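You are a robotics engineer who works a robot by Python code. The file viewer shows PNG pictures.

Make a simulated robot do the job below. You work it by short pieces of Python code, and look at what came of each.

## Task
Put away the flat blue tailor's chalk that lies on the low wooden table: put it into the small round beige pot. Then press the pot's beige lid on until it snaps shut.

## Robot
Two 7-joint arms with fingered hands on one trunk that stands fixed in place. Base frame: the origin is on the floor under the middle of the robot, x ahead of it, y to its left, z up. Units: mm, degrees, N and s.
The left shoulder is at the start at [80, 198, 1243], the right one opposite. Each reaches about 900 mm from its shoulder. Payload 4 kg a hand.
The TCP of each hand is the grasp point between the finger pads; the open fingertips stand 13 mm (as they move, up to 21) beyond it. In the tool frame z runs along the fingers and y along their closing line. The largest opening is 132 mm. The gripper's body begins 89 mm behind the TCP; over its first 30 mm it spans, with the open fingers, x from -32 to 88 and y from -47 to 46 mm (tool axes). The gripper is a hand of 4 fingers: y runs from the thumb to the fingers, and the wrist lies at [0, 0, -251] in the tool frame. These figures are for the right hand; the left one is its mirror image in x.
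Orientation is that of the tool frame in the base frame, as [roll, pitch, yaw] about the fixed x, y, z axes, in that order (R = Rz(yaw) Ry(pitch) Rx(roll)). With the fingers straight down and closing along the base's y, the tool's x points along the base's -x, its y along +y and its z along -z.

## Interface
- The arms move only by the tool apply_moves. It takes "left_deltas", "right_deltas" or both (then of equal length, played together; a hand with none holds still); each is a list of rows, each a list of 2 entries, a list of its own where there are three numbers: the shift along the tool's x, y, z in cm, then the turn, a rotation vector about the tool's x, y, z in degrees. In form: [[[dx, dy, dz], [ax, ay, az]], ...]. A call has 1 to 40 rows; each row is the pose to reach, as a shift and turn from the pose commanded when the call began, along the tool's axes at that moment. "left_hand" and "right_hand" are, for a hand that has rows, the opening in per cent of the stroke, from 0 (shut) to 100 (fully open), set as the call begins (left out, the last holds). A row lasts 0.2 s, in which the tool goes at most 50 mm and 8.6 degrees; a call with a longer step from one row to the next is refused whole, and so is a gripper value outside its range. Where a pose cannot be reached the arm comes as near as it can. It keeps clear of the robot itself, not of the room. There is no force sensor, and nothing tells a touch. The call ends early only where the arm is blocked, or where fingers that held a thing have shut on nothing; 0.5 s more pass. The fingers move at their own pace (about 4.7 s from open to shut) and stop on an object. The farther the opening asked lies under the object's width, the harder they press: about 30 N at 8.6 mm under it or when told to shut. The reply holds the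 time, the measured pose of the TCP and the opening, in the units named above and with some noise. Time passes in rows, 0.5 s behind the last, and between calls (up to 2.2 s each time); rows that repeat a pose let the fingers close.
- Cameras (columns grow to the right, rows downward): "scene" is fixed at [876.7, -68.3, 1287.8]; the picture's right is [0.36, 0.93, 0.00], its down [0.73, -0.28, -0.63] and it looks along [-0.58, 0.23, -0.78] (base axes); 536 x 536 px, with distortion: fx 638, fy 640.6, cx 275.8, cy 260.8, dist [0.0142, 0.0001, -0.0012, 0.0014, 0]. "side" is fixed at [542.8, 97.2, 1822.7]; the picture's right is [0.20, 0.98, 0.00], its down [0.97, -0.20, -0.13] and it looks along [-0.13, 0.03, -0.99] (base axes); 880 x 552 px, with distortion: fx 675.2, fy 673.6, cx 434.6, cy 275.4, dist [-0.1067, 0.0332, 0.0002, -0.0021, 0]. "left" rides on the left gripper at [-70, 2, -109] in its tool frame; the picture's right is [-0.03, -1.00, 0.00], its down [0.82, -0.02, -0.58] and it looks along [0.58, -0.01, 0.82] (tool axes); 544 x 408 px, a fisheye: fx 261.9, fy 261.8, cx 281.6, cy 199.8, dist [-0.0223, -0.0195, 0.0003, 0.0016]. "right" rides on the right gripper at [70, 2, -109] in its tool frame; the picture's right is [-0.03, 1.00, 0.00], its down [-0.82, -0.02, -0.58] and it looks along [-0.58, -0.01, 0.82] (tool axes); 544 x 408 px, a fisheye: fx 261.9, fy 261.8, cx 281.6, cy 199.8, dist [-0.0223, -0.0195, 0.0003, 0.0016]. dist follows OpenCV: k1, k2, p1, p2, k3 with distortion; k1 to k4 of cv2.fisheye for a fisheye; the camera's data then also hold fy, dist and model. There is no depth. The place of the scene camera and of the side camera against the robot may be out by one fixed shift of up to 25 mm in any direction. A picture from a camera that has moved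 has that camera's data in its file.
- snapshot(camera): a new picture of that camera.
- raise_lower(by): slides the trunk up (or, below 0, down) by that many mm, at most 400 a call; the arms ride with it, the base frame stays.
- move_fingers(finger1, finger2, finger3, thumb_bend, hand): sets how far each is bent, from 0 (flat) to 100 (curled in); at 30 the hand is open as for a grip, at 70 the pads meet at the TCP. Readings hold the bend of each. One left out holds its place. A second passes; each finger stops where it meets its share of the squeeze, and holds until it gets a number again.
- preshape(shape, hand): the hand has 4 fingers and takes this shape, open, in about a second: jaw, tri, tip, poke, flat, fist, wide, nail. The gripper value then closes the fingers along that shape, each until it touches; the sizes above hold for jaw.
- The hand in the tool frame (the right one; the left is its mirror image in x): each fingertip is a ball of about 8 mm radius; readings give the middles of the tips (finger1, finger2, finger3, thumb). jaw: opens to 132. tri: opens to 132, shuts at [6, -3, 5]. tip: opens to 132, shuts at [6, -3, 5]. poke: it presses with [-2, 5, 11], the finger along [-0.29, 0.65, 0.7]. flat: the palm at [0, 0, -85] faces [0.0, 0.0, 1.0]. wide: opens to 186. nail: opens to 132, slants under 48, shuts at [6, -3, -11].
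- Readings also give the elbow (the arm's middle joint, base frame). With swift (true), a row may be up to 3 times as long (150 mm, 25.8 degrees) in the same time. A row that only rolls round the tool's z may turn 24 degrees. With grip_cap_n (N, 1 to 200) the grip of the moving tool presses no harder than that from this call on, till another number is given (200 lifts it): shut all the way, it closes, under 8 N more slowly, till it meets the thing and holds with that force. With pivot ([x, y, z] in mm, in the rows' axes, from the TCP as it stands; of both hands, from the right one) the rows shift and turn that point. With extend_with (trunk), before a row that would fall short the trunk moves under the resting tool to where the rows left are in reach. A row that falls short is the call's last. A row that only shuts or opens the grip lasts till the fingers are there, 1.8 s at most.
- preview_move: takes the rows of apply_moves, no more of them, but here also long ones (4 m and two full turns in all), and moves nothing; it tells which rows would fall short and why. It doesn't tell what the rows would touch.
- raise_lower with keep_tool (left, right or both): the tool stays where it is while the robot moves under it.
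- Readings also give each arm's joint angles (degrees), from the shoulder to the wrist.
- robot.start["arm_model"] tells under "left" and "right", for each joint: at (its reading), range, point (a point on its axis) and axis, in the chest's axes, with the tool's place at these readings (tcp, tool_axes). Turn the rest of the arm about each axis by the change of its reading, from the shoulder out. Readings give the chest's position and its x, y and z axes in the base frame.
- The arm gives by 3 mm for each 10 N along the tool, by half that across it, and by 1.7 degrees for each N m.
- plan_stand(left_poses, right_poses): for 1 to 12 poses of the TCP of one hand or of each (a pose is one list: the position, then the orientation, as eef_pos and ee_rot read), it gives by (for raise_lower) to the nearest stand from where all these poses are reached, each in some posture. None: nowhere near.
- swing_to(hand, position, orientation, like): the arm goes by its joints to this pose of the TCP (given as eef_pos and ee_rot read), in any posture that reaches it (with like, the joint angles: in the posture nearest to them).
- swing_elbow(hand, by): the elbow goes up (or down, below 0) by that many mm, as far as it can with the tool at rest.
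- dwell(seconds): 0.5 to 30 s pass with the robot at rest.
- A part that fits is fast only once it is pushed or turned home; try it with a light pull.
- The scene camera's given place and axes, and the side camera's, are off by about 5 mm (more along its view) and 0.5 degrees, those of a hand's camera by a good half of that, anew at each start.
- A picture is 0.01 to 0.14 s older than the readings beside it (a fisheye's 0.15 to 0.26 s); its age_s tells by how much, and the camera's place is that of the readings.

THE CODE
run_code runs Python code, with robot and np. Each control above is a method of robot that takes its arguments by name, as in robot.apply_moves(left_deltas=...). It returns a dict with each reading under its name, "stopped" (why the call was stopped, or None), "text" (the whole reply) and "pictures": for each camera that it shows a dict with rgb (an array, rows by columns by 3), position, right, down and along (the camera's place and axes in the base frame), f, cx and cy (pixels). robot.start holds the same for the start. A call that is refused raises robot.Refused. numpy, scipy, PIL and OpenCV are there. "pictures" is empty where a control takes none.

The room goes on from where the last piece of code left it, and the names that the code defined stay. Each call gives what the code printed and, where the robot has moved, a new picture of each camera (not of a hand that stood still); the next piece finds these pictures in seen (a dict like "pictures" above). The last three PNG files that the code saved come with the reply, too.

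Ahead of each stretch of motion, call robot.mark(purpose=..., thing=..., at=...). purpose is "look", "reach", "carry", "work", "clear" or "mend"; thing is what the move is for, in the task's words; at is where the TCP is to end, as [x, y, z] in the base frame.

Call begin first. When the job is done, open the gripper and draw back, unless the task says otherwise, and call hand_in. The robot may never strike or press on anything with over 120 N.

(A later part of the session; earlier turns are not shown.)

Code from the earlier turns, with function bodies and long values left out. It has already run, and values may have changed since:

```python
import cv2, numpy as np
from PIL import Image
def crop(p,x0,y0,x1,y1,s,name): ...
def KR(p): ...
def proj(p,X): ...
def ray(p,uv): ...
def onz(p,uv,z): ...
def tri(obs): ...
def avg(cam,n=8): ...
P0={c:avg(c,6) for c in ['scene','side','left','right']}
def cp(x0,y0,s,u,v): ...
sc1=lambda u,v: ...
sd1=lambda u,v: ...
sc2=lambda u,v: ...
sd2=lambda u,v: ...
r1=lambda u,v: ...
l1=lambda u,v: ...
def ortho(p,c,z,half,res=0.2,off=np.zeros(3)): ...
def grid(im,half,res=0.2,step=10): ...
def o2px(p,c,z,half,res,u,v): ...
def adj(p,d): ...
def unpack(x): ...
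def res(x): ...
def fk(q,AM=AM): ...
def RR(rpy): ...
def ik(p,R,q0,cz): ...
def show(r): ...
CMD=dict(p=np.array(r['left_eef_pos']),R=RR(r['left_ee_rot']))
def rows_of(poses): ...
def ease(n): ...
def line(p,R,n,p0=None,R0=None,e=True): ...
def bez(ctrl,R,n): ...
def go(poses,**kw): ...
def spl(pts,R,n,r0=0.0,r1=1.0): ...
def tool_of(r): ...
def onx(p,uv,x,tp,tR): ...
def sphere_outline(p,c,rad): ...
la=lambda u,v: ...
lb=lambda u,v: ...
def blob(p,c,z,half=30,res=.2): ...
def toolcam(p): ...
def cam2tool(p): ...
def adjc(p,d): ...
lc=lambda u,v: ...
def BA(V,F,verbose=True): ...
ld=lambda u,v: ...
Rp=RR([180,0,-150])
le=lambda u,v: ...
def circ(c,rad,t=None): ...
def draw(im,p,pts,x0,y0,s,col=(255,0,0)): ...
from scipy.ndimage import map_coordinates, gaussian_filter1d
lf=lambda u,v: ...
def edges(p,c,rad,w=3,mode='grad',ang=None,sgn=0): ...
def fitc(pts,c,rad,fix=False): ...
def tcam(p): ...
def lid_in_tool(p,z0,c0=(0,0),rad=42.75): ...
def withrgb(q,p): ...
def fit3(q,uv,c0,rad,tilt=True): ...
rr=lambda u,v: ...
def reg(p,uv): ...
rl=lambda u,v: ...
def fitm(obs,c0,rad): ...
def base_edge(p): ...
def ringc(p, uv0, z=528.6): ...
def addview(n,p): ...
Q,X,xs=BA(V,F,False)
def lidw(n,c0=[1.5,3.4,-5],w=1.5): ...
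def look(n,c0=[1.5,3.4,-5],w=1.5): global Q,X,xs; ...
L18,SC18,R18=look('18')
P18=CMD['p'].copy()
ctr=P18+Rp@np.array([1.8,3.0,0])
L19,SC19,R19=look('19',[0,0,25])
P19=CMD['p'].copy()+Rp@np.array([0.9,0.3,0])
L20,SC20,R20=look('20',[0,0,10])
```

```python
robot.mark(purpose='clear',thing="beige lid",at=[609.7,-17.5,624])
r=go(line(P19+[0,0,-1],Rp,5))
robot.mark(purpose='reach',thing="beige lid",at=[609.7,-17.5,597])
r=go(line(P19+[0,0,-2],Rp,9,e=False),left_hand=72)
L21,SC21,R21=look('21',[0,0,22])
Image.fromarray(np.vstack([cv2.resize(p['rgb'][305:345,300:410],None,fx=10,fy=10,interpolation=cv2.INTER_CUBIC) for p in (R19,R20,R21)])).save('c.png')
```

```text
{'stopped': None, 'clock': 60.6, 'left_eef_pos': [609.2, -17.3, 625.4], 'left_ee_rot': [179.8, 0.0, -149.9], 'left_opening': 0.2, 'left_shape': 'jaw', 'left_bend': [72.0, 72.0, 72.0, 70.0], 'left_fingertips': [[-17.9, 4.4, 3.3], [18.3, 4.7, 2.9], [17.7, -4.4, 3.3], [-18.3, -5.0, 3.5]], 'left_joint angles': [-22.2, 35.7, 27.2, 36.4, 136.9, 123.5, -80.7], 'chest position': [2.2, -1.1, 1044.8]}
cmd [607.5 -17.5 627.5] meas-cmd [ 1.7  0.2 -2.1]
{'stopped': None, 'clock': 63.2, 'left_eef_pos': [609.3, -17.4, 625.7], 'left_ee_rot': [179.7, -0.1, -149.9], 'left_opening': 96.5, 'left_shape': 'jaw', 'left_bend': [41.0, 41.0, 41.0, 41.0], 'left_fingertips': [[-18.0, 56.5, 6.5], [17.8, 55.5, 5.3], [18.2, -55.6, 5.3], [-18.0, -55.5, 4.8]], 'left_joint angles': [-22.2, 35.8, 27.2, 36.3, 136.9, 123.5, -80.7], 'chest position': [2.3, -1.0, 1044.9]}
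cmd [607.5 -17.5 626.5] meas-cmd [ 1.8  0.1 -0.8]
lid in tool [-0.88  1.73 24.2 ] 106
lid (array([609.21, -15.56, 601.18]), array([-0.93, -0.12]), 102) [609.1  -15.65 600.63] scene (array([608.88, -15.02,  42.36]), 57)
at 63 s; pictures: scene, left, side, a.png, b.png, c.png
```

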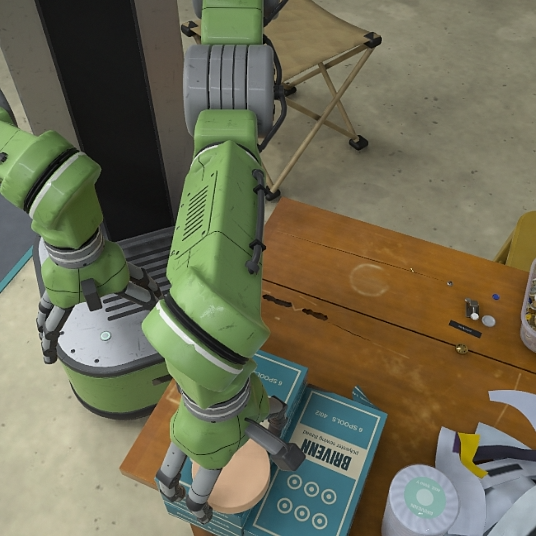

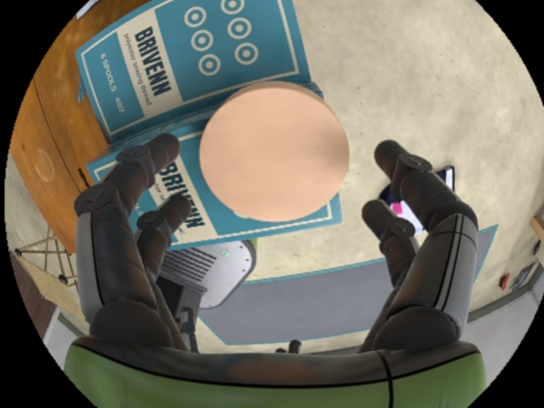

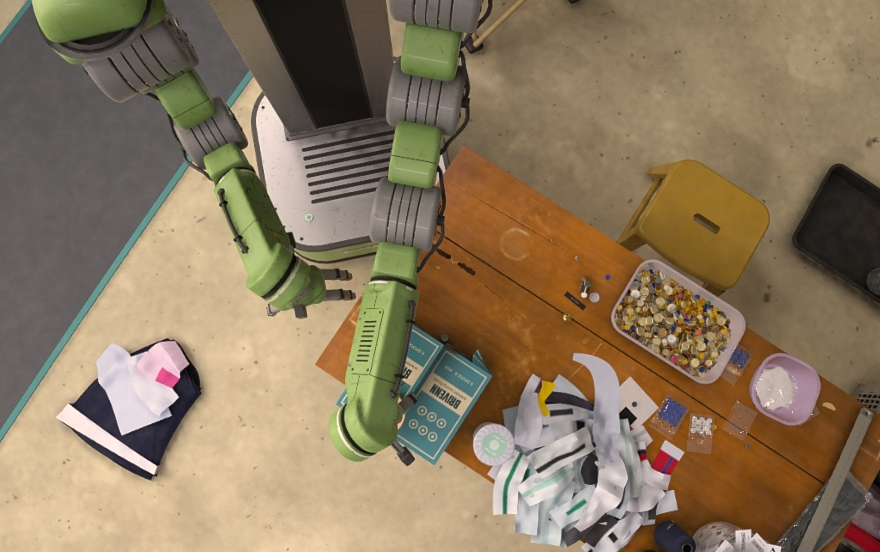

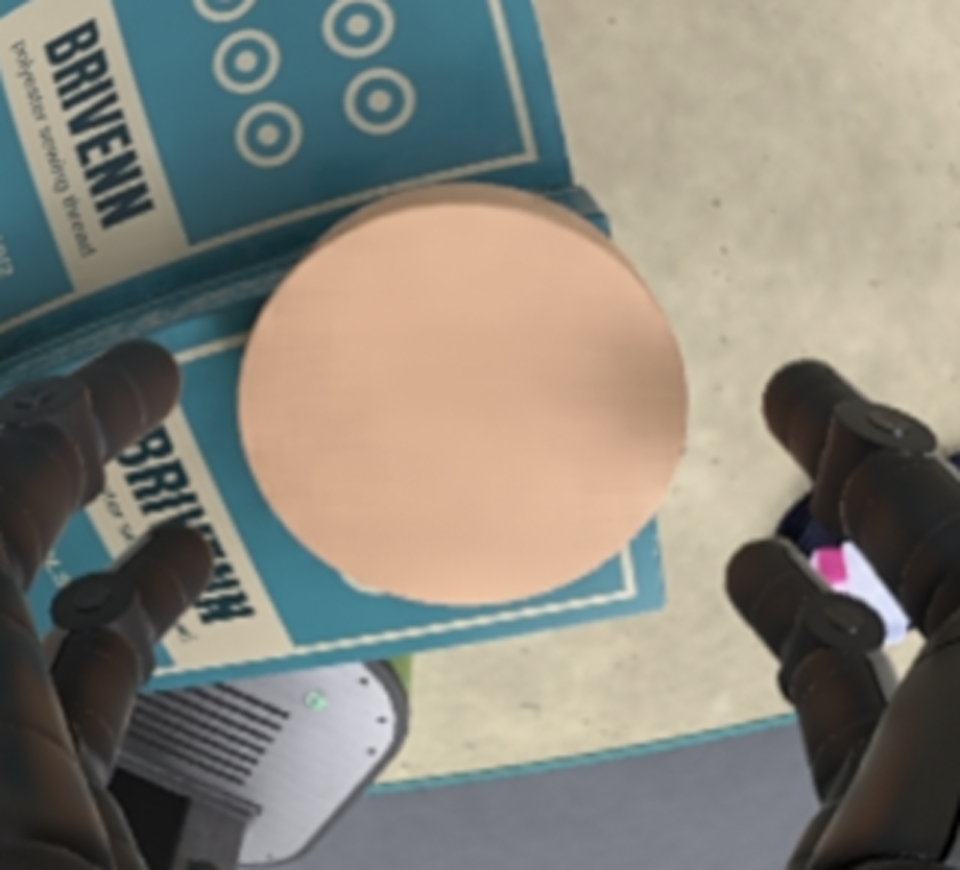

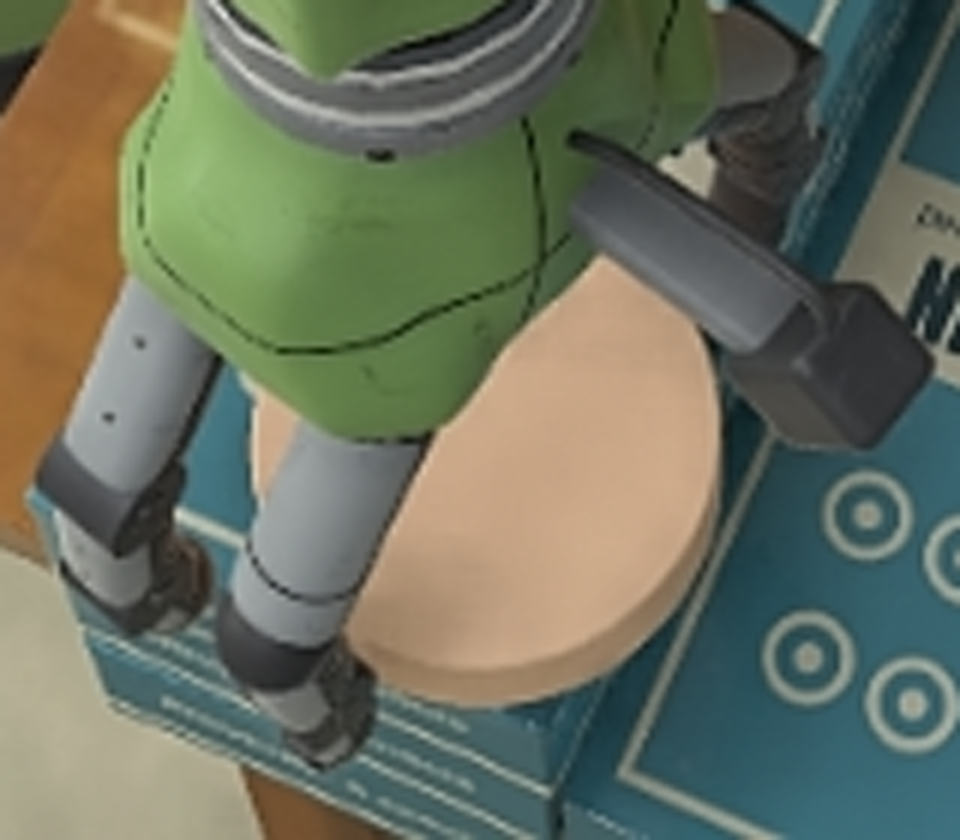

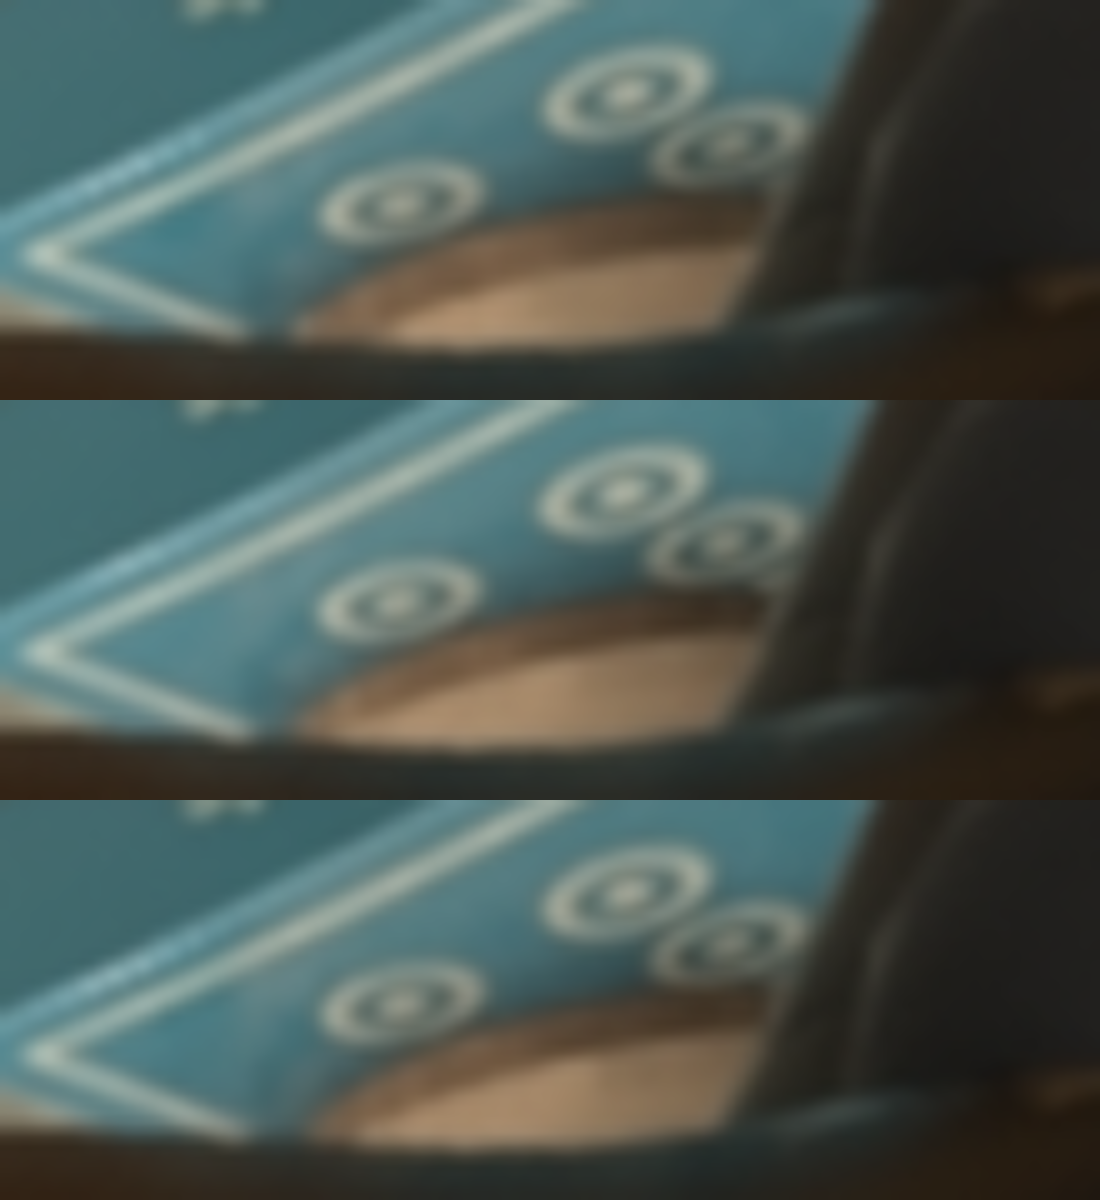

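```python
P22=CMD['p']+Rp@np.array([-1.0,1.0,27.2])
robot.mark(purpose='reach',thing="beige lid",at=[609.3,-16,597.5])
r=go(line(P22,Rp,5))
r=go([(P22,Rp)],left_hand=0,grip_cap_n=3)
R22=avg('right',6)
robot.mark(purpose='work',thing="beige lid",at=[609.3,-16,603])
r=go(line(P22+[0,0,5.5],Rp,3))
L23,SC23,R23=look('23',[1,2,-3.5])
Image.fromarray(np.vstack([cv2.resize(p['rgb'][305:345,300:410],None,fx=10,fy=10,interpolation=cv2.INTER_CUBIC) for p in (R21,R22,R23)])).save('c.png')
```

```text
{'stopped': None, 'clock': 64.5, 'left_eef_pos': [609.1, -16.4, 599.0], 'left_ee_rot': [179.7, -0.1, -149.9], 'left_opening': 96.5, 'left_shape': 'jaw', 'left_bend': [41.0, 41.0, 41.0, 41.0], 'left_fingertips': [[-18.0, 56.5, 6.5], [17.8, 55.5, 5.3], [18.2, -55.6, 5.3], [-18.0, -55.5, 4.8]], 'left_joint angles': [-22.1, 36.9, 22.9, 36.0, 140.1, 118.0, -77.7], 'chest position': [2.3, -1.0, 1044.9]}
cmd [607.8 -16.2 599.3] meas-cmd [ 1.3 -0.2 -0.3]
{'stopped': None, 'clock': 66.3, 'left_eef_pos': [609.2, -16.2, 598.9], 'left_ee_rot': [179.7, -0.1, -149.9], 'left_opening': 74.0, 'left_shape': 'jaw', 'left_bend': [48.0, 49.0, 48.0, 47.0], 'left_fingertips': [[-18.1, 44.7, 5.1], [17.5, 42.5, 5.6], [17.7, -44.0, 4.0], [-18.0, -45.9, 4.6]], 'left_joint angles': [-22.1, 36.8, 22.9, 36.1, 140.1, 118.0, -77.7], 'chest position': [2.3, -1.0, 1044.9]}
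cmd [607.8 -16.2 599.3] meas-cmd [ 1.4 -0.  -0.4]
{'stopped': None, 'clock': 67.1, 'left_eef_pos': [609.1, -16.3, 604.2], 'left_ee_rot': [179.8, -0.1, -149.9], 'left_opening': 73.8, 'left_shape': 'jaw', 'left_bend': [48.0, 49.0, 48.0, 47.0], 'left_fingertips': [[-18.1, 44.7, 5.1], [17.5, 42.5, 5.6], [17.7, -44.0, 4.0], [-18.0, -45.9, 4.6]], 'left_joint angles': [-22.1, 36.5, 23.7, 36.2, 139.5, 119.0, -78.2], 'chest position': [2.3, -1.0, 1044.9]}
cmd [607.8 -16.2 604.8] meas-cmd [ 1.3 -0.1 -0.6]
lid in tool [-0.87 -0.44 -3.14] 101
lid (array([610.41, -16.88, 606.03]), array([-0.47,  0.08]), 97) [610.47 -16.98 605.87] scene (array([609.62, -16.23,  42.74]), 46)
at 67 s; pictures: scene, left, side, a.png, b.png, c.png
```

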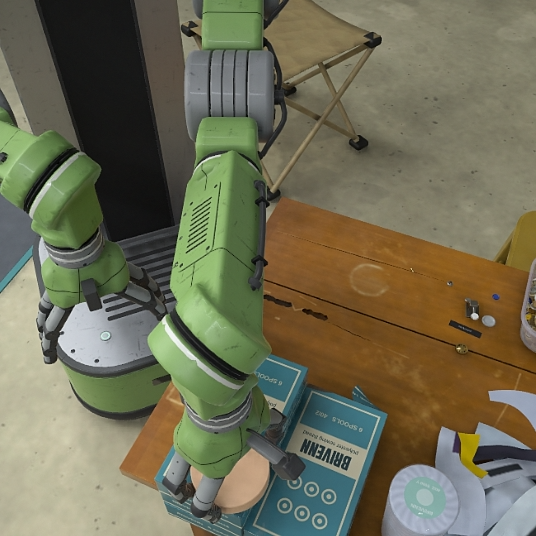

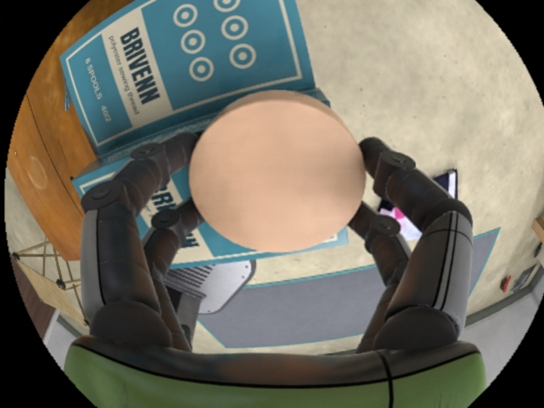

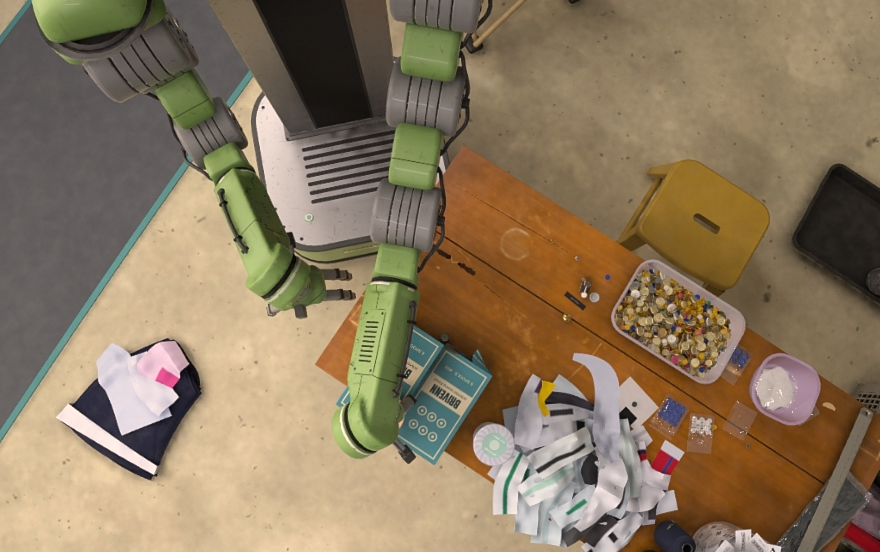

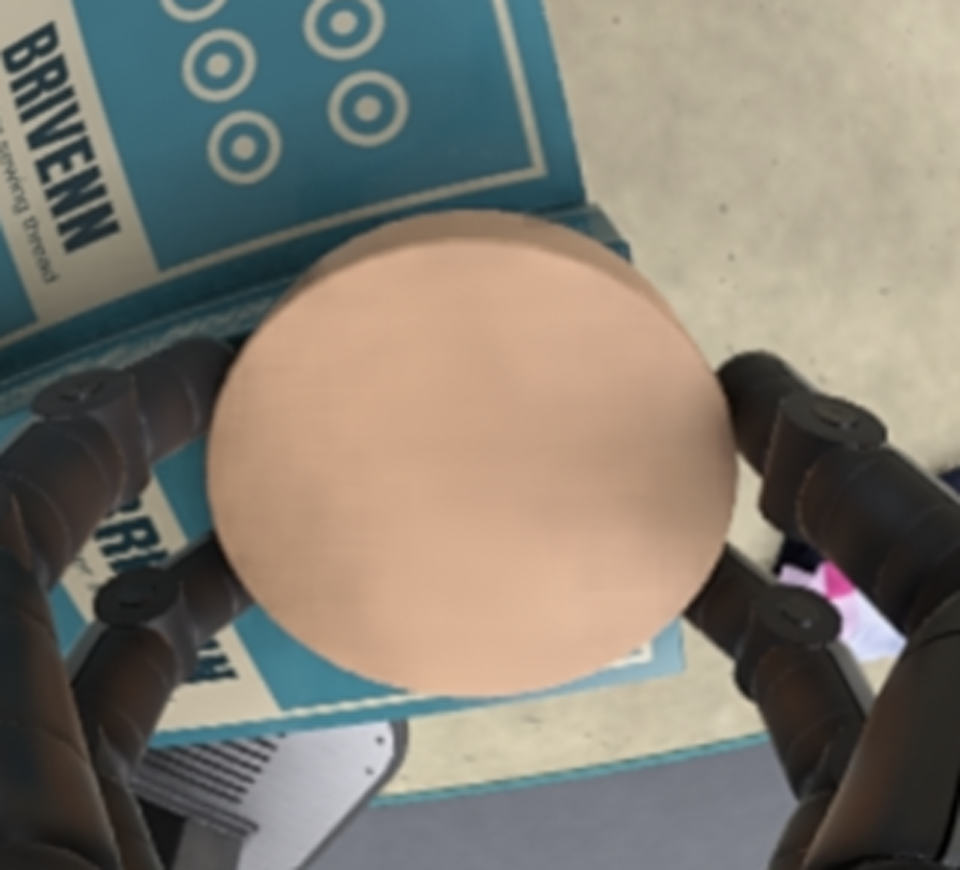

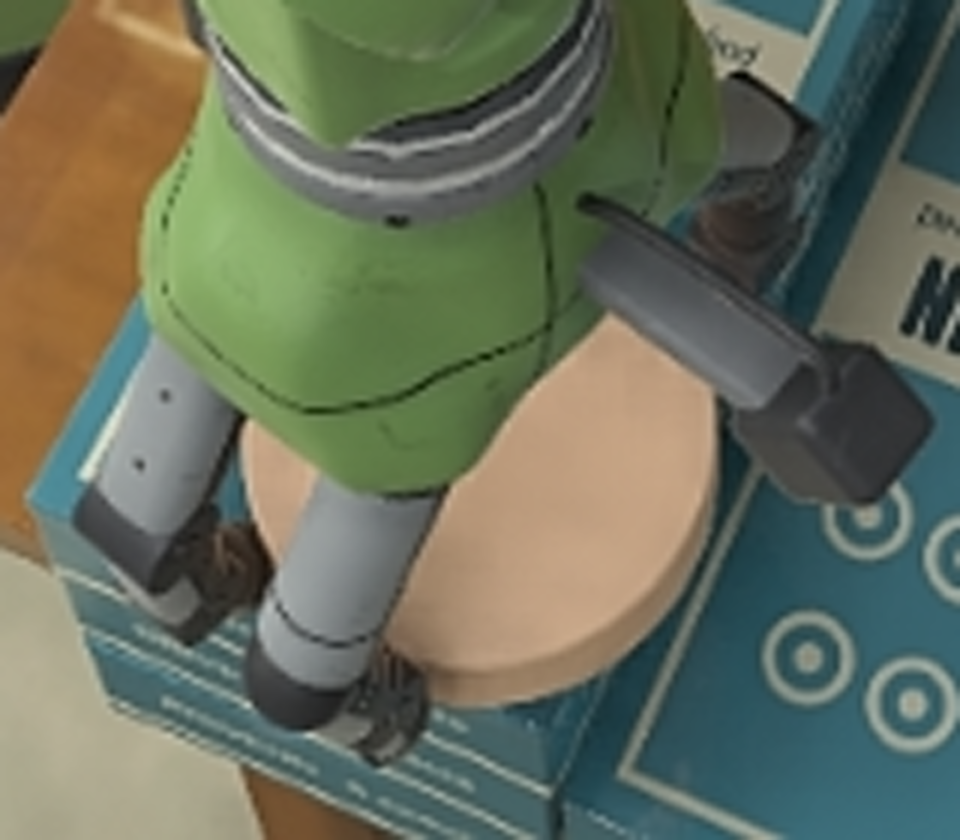

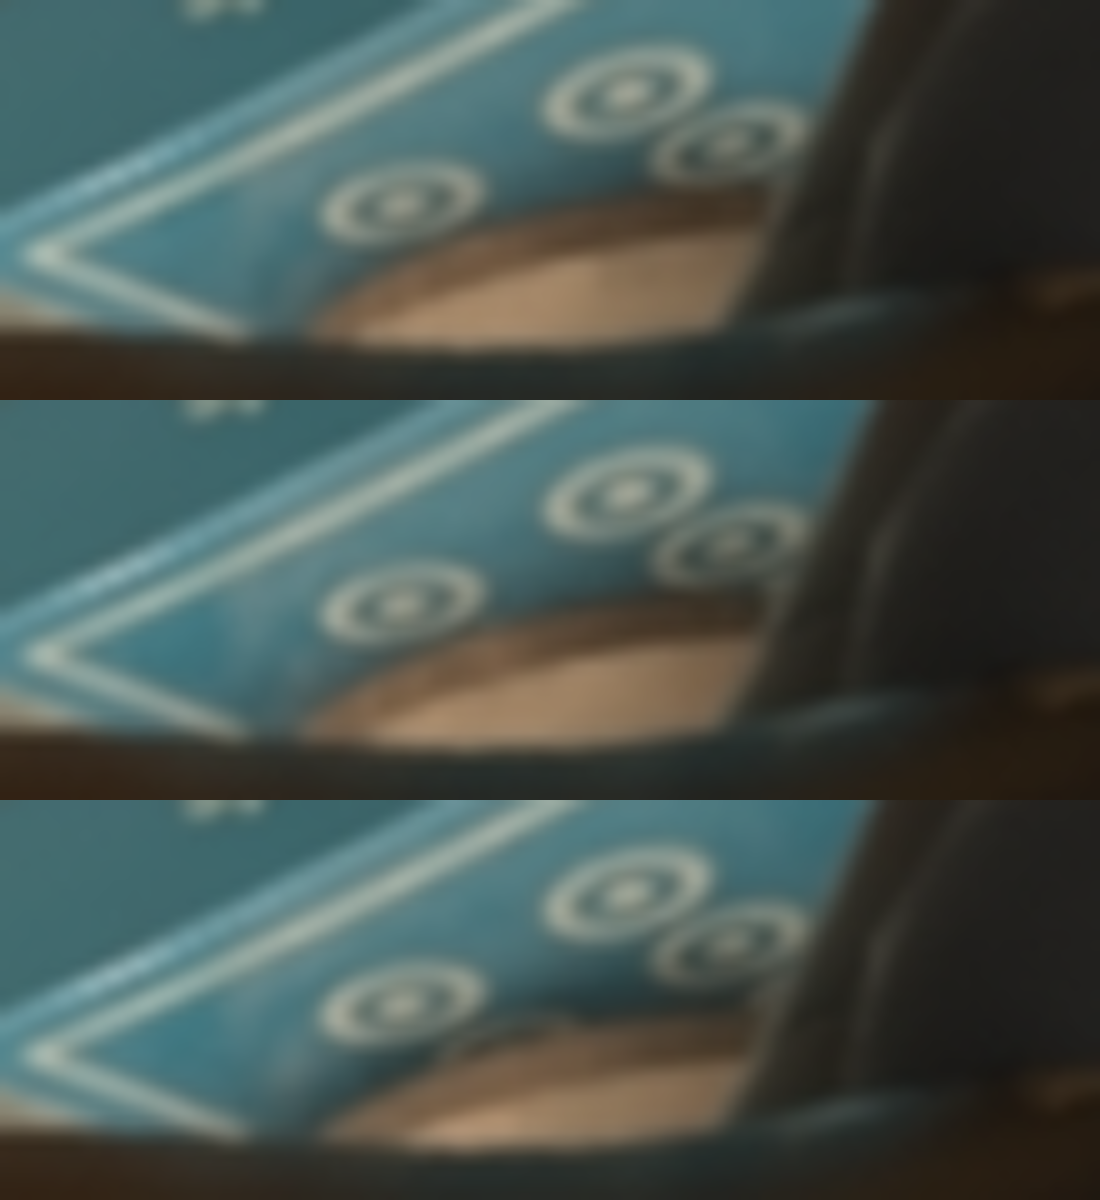

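```python
def prof(p):
    im=p['rgb'].astype(float)
    # follow the pot's curve over columns 358..372
    vs=np.arange(318,337,.1); out=[]
    for u in np.arange(359,371):
        dv=(365-u)*0.12
        out.append([map_coordinates(im[...,k],[vs+dv,np.full(len(vs),u)],order=3) for k in range(3)])
    o=np.mean(out,0); rb=(o[0]-o[2])/o.sum(0); g=np.gradient(o[0])
    k=np.nonzero((rb[:-1]<0.03)&(rb[1:]>=0.03))[0][0]; m=(vs>vs[k]+2.3)&(vs<334)
    return round(vs[k],1),round(vs[m][g[m].argmax()],1),round(vs[m][g[m].argmax()]-vs[k],1)
for n,p in [('set on',R18),('let go',R19),('pressed',R20),('after',R21),('gripped',R22),('pulled',R23)]: print(n,prof(p))
```

```text
set on (np.float64(323.5), np.float64(329.9), np.float64(6.4))
let go (np.float64(323.7), np.float64(330.0), np.float64(6.3))
pressed (np.float64(323.3), np.float64(328.7), np.float64(5.4))
after (np.float64(323.2), np.float64(328.8), np.float64(5.6))
gripped (np.float64(323.7), np.float64(329.2), np.float64(5.5))
pulled (np.float64(325.8), np.float64(331.6), np.float64(5.8))
at 67 s; pictures: none, as the robot has not moved
```

```python
r=go(line(CMD['p']+[0,0,1.5],Rp,4),grip_cap_n=1.3)
L24,SC24,R24=look('24',[-1,-.4,-3])
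print(prof(R24))
ct=lid_in_tool(L24,-3,(-1,-.4))[0]; print([round(float(np.hypot(t[0]-ct[0],t[1]-ct[1]))-8,1) for t in r['left_fingertips']])
Image.fromarray(np.vstack([cv2.resize(p['rgb'][305:345,300:410],None,fx=10,fy=10,interpolation=cv2.INTER_CUBIC) for p in (R21,R23,R24)])).save('c.png')
```

```text
{'stopped': None, 'clock': 68.0, 'left_eef_pos': [610.1, -17.8, 604.8], 'left_ee_rot': [179.7, -0.1, -149.9], 'left_opening': 74.3, 'left_shape': 'jaw', 'left_bend': [48.0, 48.0, 48.0, 47.0], 'left_fingertips': [[-18.1, 44.7, 5.1], [17.8, 44.6, 5.3], [17.7, -44.0, 4.0], [-18.0, -45.9, 4.6]], 'left_joint angles': [-22.1, 36.4, 23.9, 36.2, 139.4, 119.3, -78.3], 'chest position': [2.3, -1.0, 1044.9]}
cmd [607.8 -16.2 606.3] meas-cmd [ 2.3 -1.6 -1.5]
lid in tool [-0.88 -0.27 -2.98] 99
lid (array([609.89, -16.78, 606.84]), array([-0.47, -0.05]), 93) [609.88 -16.86 606.59] scene (array([609.35, -16.23,  42.65]), 49)
(np.float64(327.4), np.float64(333.5), np.float64(6.1))
[40.2, 40.6, 39.5, 40.7]
at 68 s; pictures: scene, side, a.png, b.png, c.png
```

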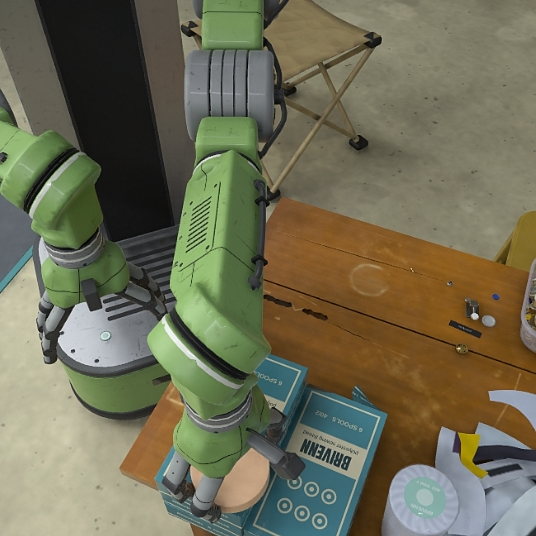

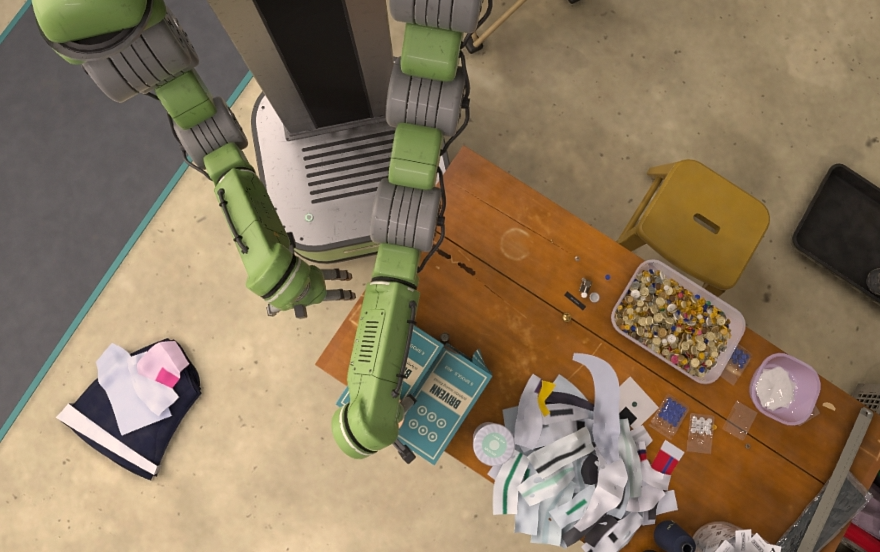

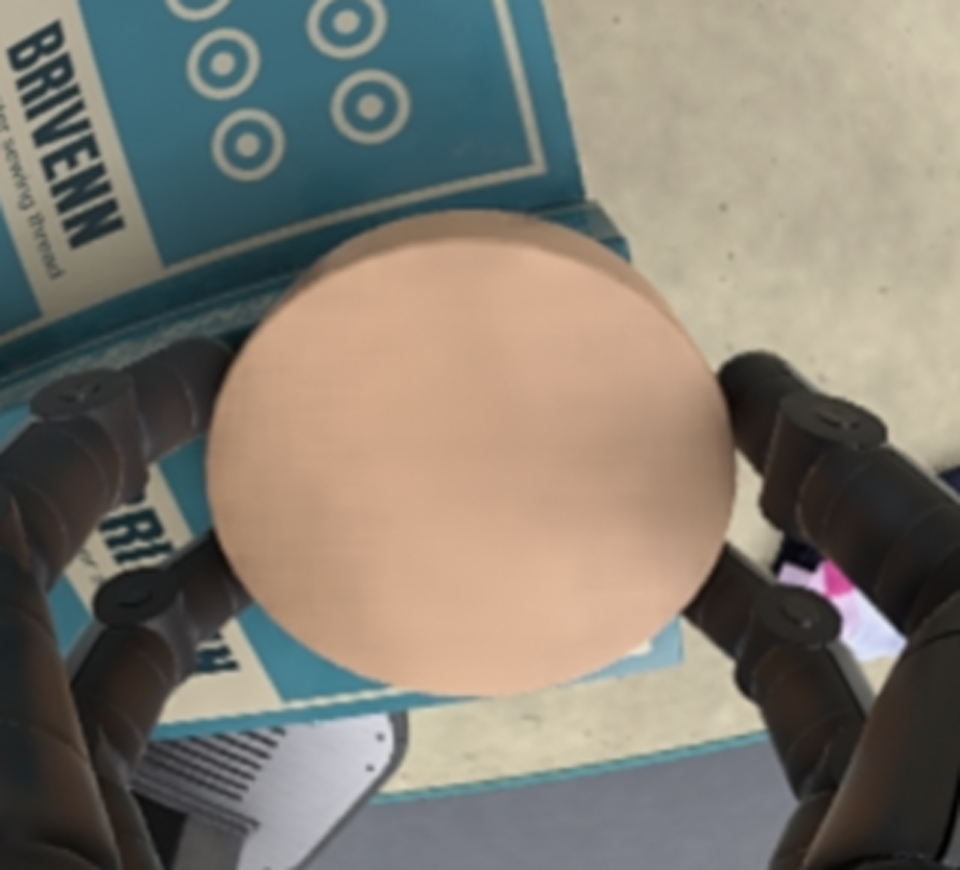

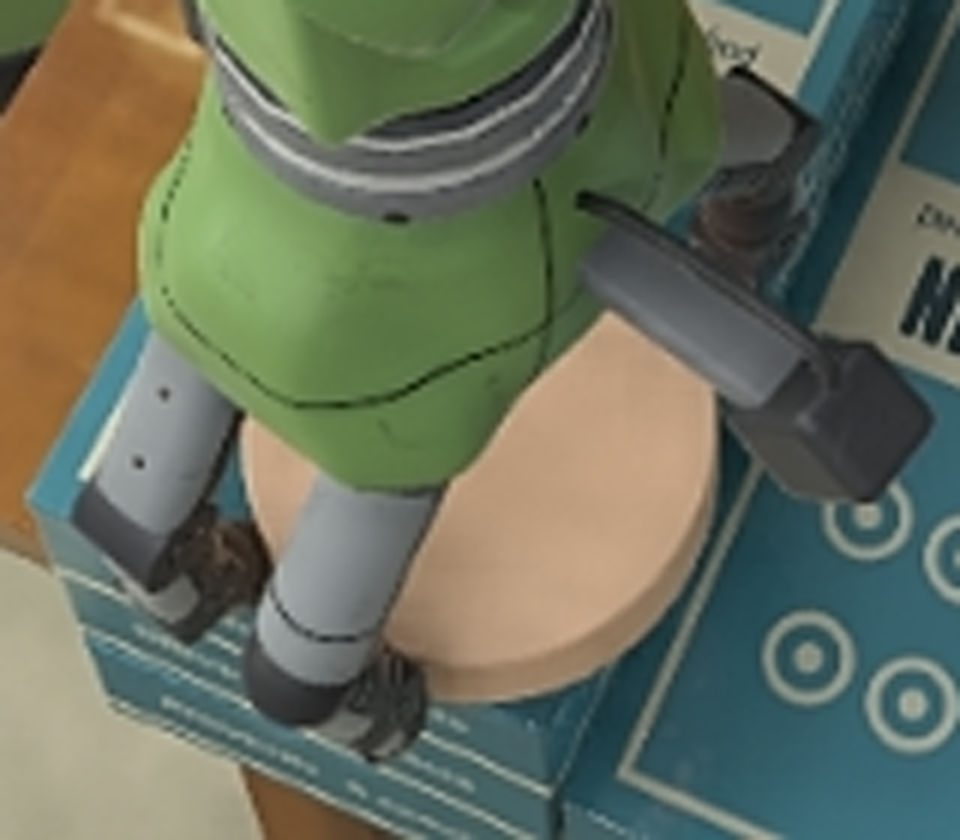

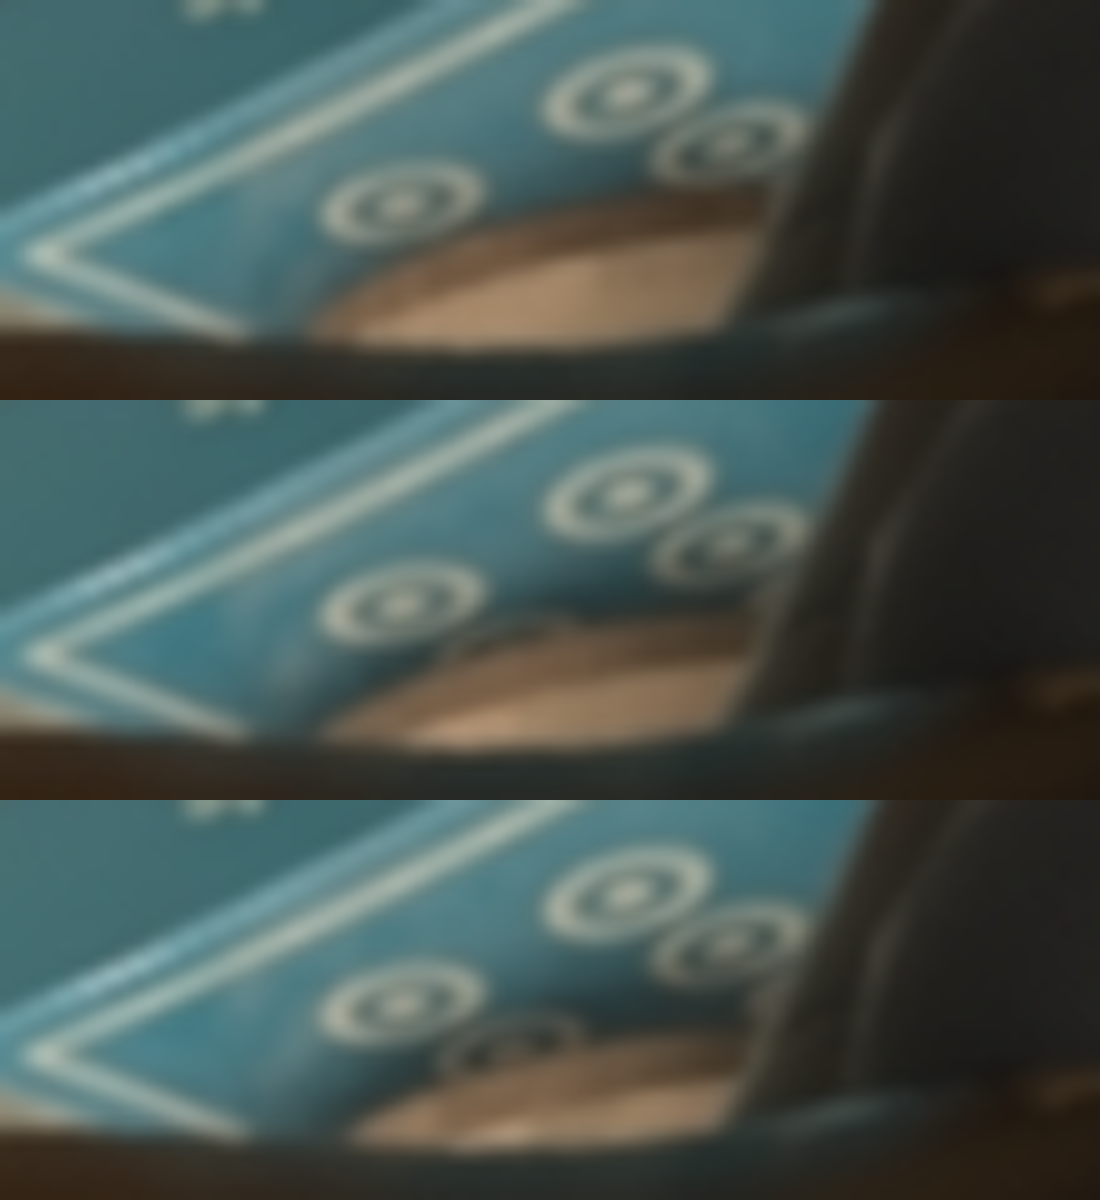

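```python
robot.mark(purpose='carry',thing="beige pot",at=[609,-16.5,598.5])
r=go(line(P22+[-0.8,0,-0.3],Rp,4))
robot.mark(purpose='clear',thing="beige pot",at=[520,130,700])
r=go([(CMD['p'],Rp)],left_hand=75)
p0=CMD['p'].copy()
path=spl([p0+[0,0,75],[580,35,700],[520,130,700]],Rp,12)
pv=robot.preview_move(left_deltas=rows_of(path)); print(pv['text'])
if 'every row' in pv['text']:
    r=go(path,left_hand=100)
    SCe=avg('scene',8);SDe=avg('side',8);Re=avg('right',8)
    print(prof(Re))
    for nm,p in (('scene',SCe),('side',SDe)):
        q=withrgb(Q[nm],p); print(nm,fitc(edges(q,[609,-16.5,601],42.5,w=3,sgn=-1),[609,-16.5,601],42.5))
    crop(SCe,150,396,310,536,6,'a.png')
    d=np.abs(SDe['rgb'].astype(float)-P0['side']['rgb']).max(2); Image.fromarray(np.clip(d*4,0,255).astype(np.uint8)).save('b.png')
    Image.fromarray(np.vstack([cv2.resize(p['rgb'][305:345,300:410],None,fx=10,fy=10,interpolation=cv2.INTER_CUBIC) for p in (R19,R21,Re)])).save('c.png')
```

```text
{'stopped': None, 'clock': 69.2, 'left_eef_pos': [608.4, -16.4, 599.0], 'left_ee_rot': [179.8, 0.0, -149.9], 'left_opening': 74.4, 'left_shape': 'jaw', 'left_bend': [47.0, 48.0, 48.0, 47.0], 'left_fingertips': [[-18.1, 44.7, 5.1], [17.8, 44.6, 5.3], [17.7, -44.0, 4.0], [-18.0, -45.9, 4.6]], 'left_joint angles': [-22.2, 36.4, 23.2, 36.3, 140.0, 118.1, -77.7], 'chest position': [2.1, -1.0, 1044.9]}
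cmd [607.  -16.2 599. ] meas-cmd [ 1.4 -0.2  0. ]
{'stopped': None, 'clock': 70.8, 'left_eef_pos': [608.8, -17.2, 597.0], 'left_ee_rot': [179.7, -0.1, -149.9], 'left_opening': 98.6, 'left_shape': 'jaw', 'left_bend': [40.0, 40.0, 40.0, 41.0], 'left_fingertips': [[-17.2, 56.1, 6.2], [17.1, 56.5, 5.4], [17.4, -56.7, 5.1], [-18.7, -57.7, 5.5]], 'left_joint angles': [-22.2, 36.3, 23.1, 36.3, 140.0, 118.1, -77.7], 'chest position': [2.2, -1.0, 1044.9]}
cmd [607.  -16.2 599. ] meas-cmd [ 1.8 -1.  -2. ]
every row is in reach
left fingertips at the last pose, as now bent (base frame): [[510.0, 187.0, 694.0], [478.0, 169.0, 694.0], [535.0, 71.0, 695.0], [568.0, 88.0, 695.0]]
{'stopped': None, 'clock': 74.3, 'left_eef_pos': [523.4, 128.8, 699.3], 'left_ee_rot': [179.7, -0.1, -149.9], 'left_opening': 131.9, 'left_shape': 'jaw', 'left_bend': [30.0, 30.0, 30.0, 30.0], 'left_fingertips': [[-18.7, 74.3, 5.1], [18.3, 74.0, 5.3], [17.8, -73.9, 5.1], [-18.4, -74.7, 5.5]], 'left_joint angles': [-9.0, -6.0, 77.9, 41.6, 117.8, 150.3, -113.1], 'chest position': [3.2, 0.5, 1047.1]}
cmd [520. 130. 700.] meas-cmd [ 3.4 -1.2 -0.7]
(np.float64(323.3), np.float64(328.7), np.float64(5.4))
scene (array([609.01, -16.16,  42.32]), 107)
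side (array([609.8 , -16.27,  42.58]), 111)
at 74 s; pictures: scene, left, side, a.png, b.png, c.png
```

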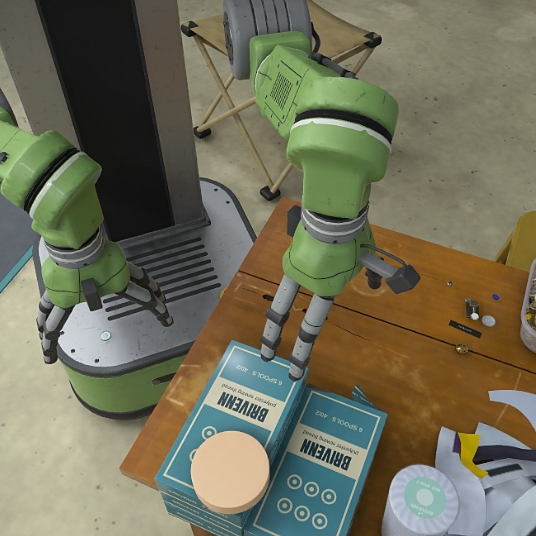

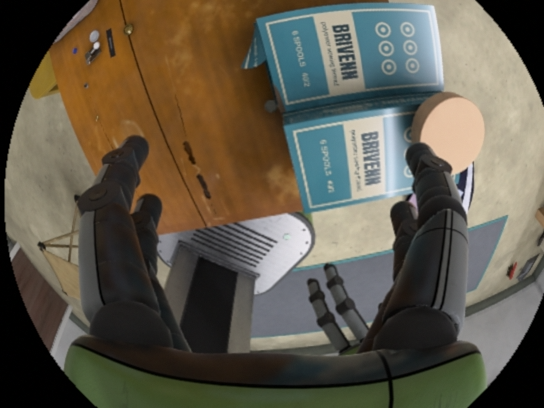

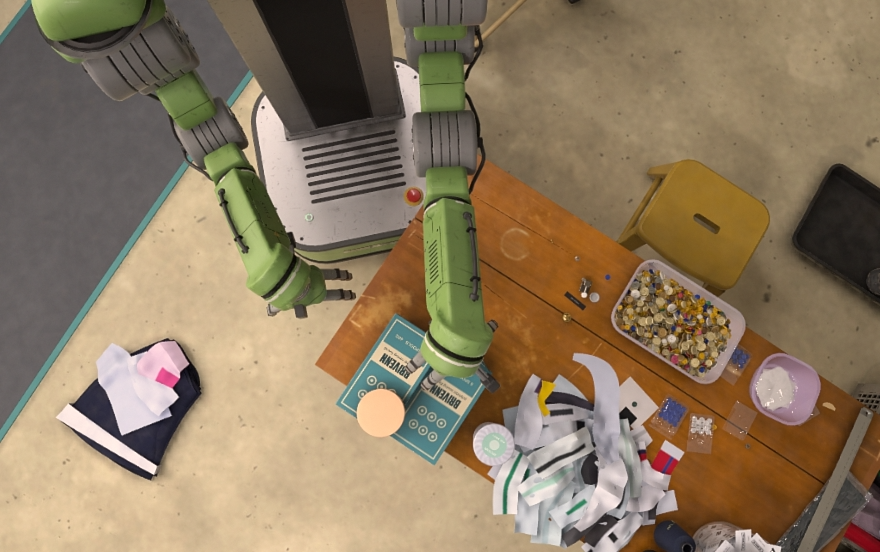

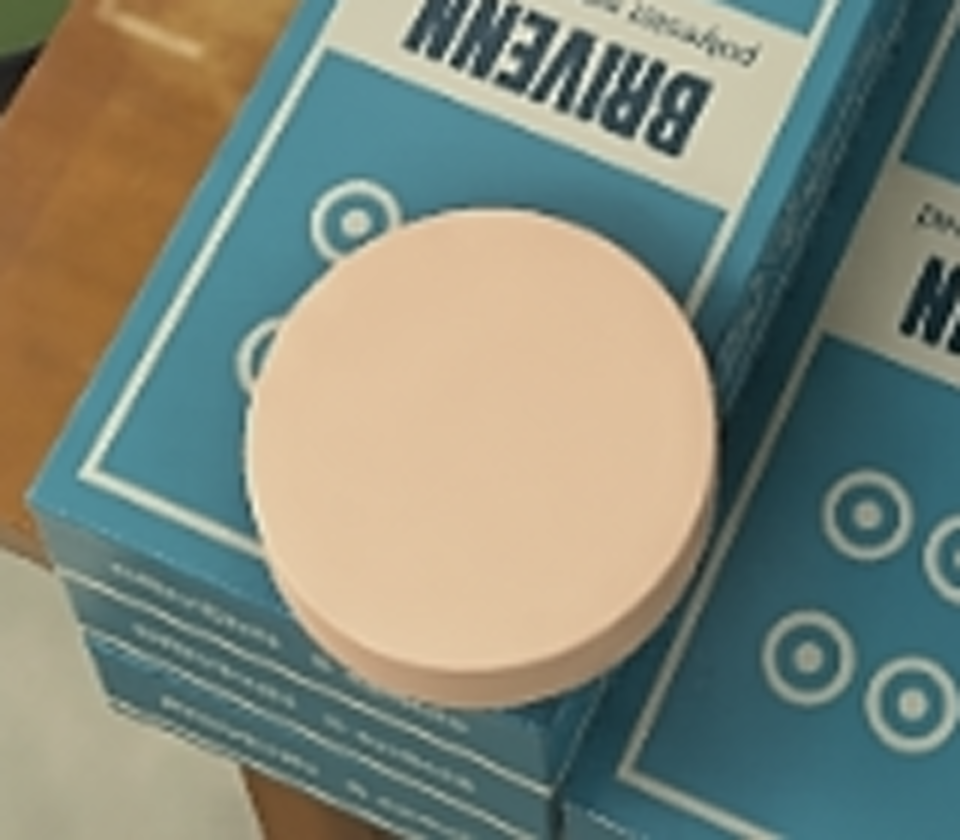

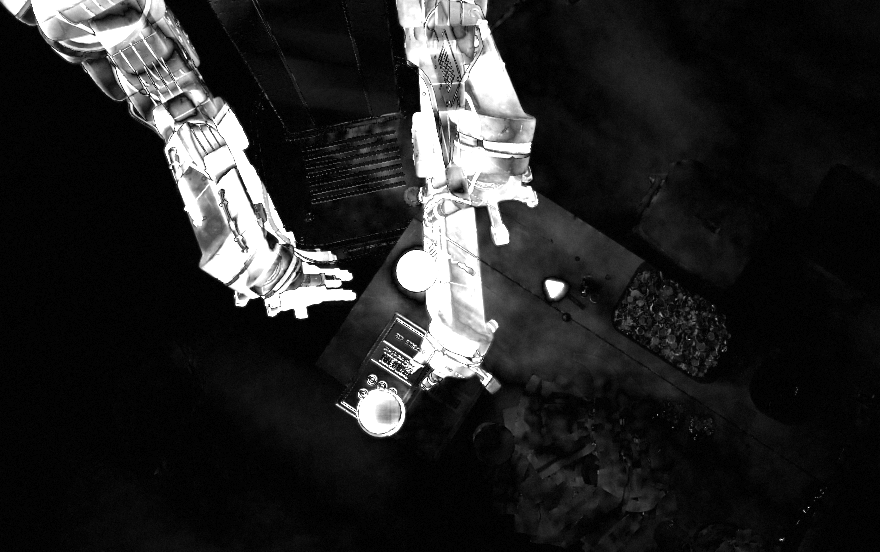

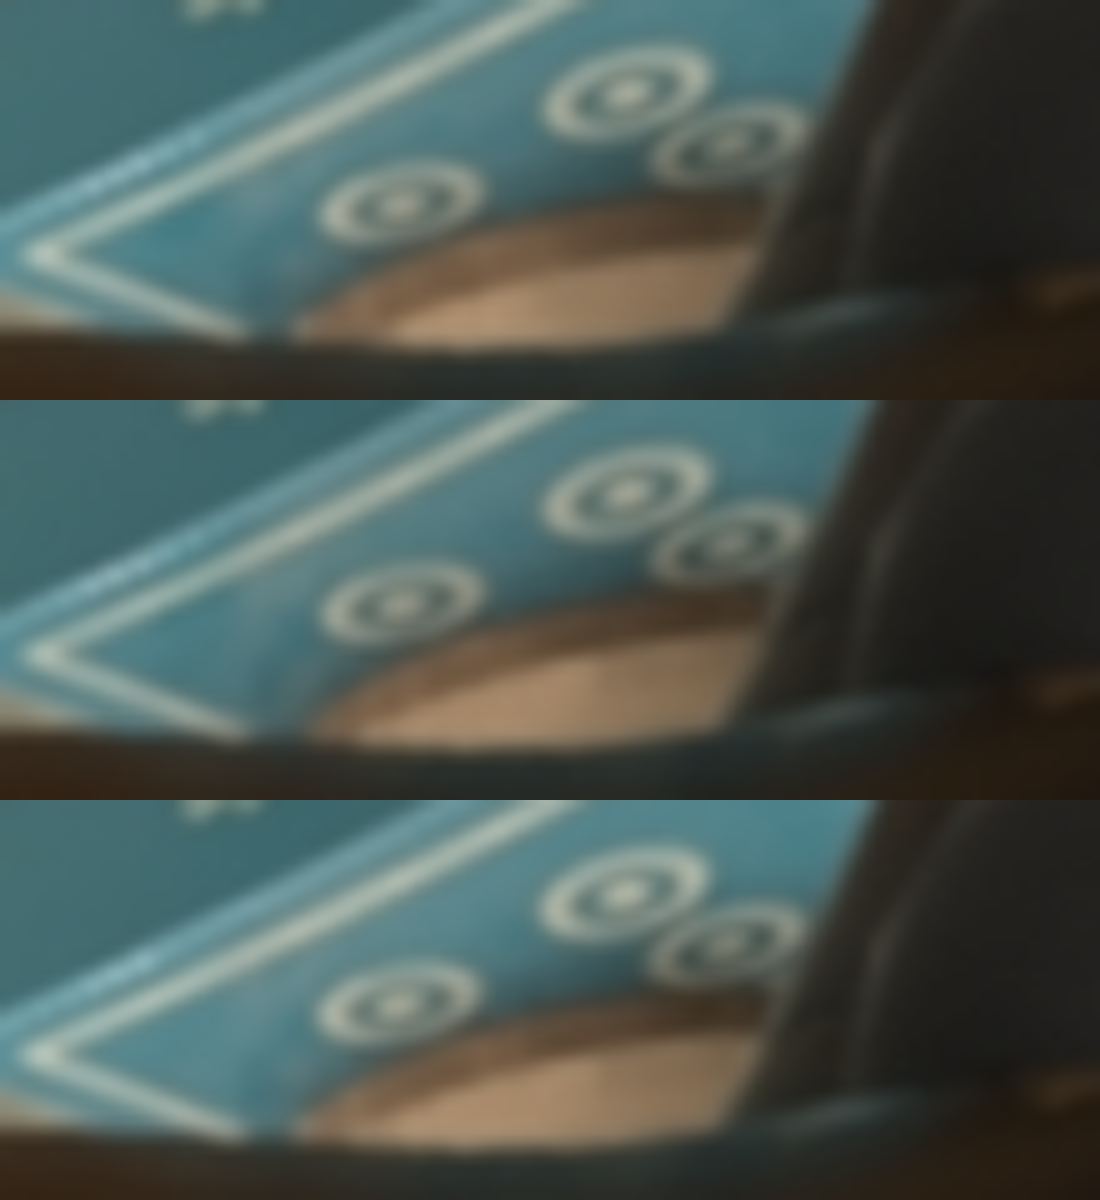

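Request:
hand_in()

```text
Handed in.
```

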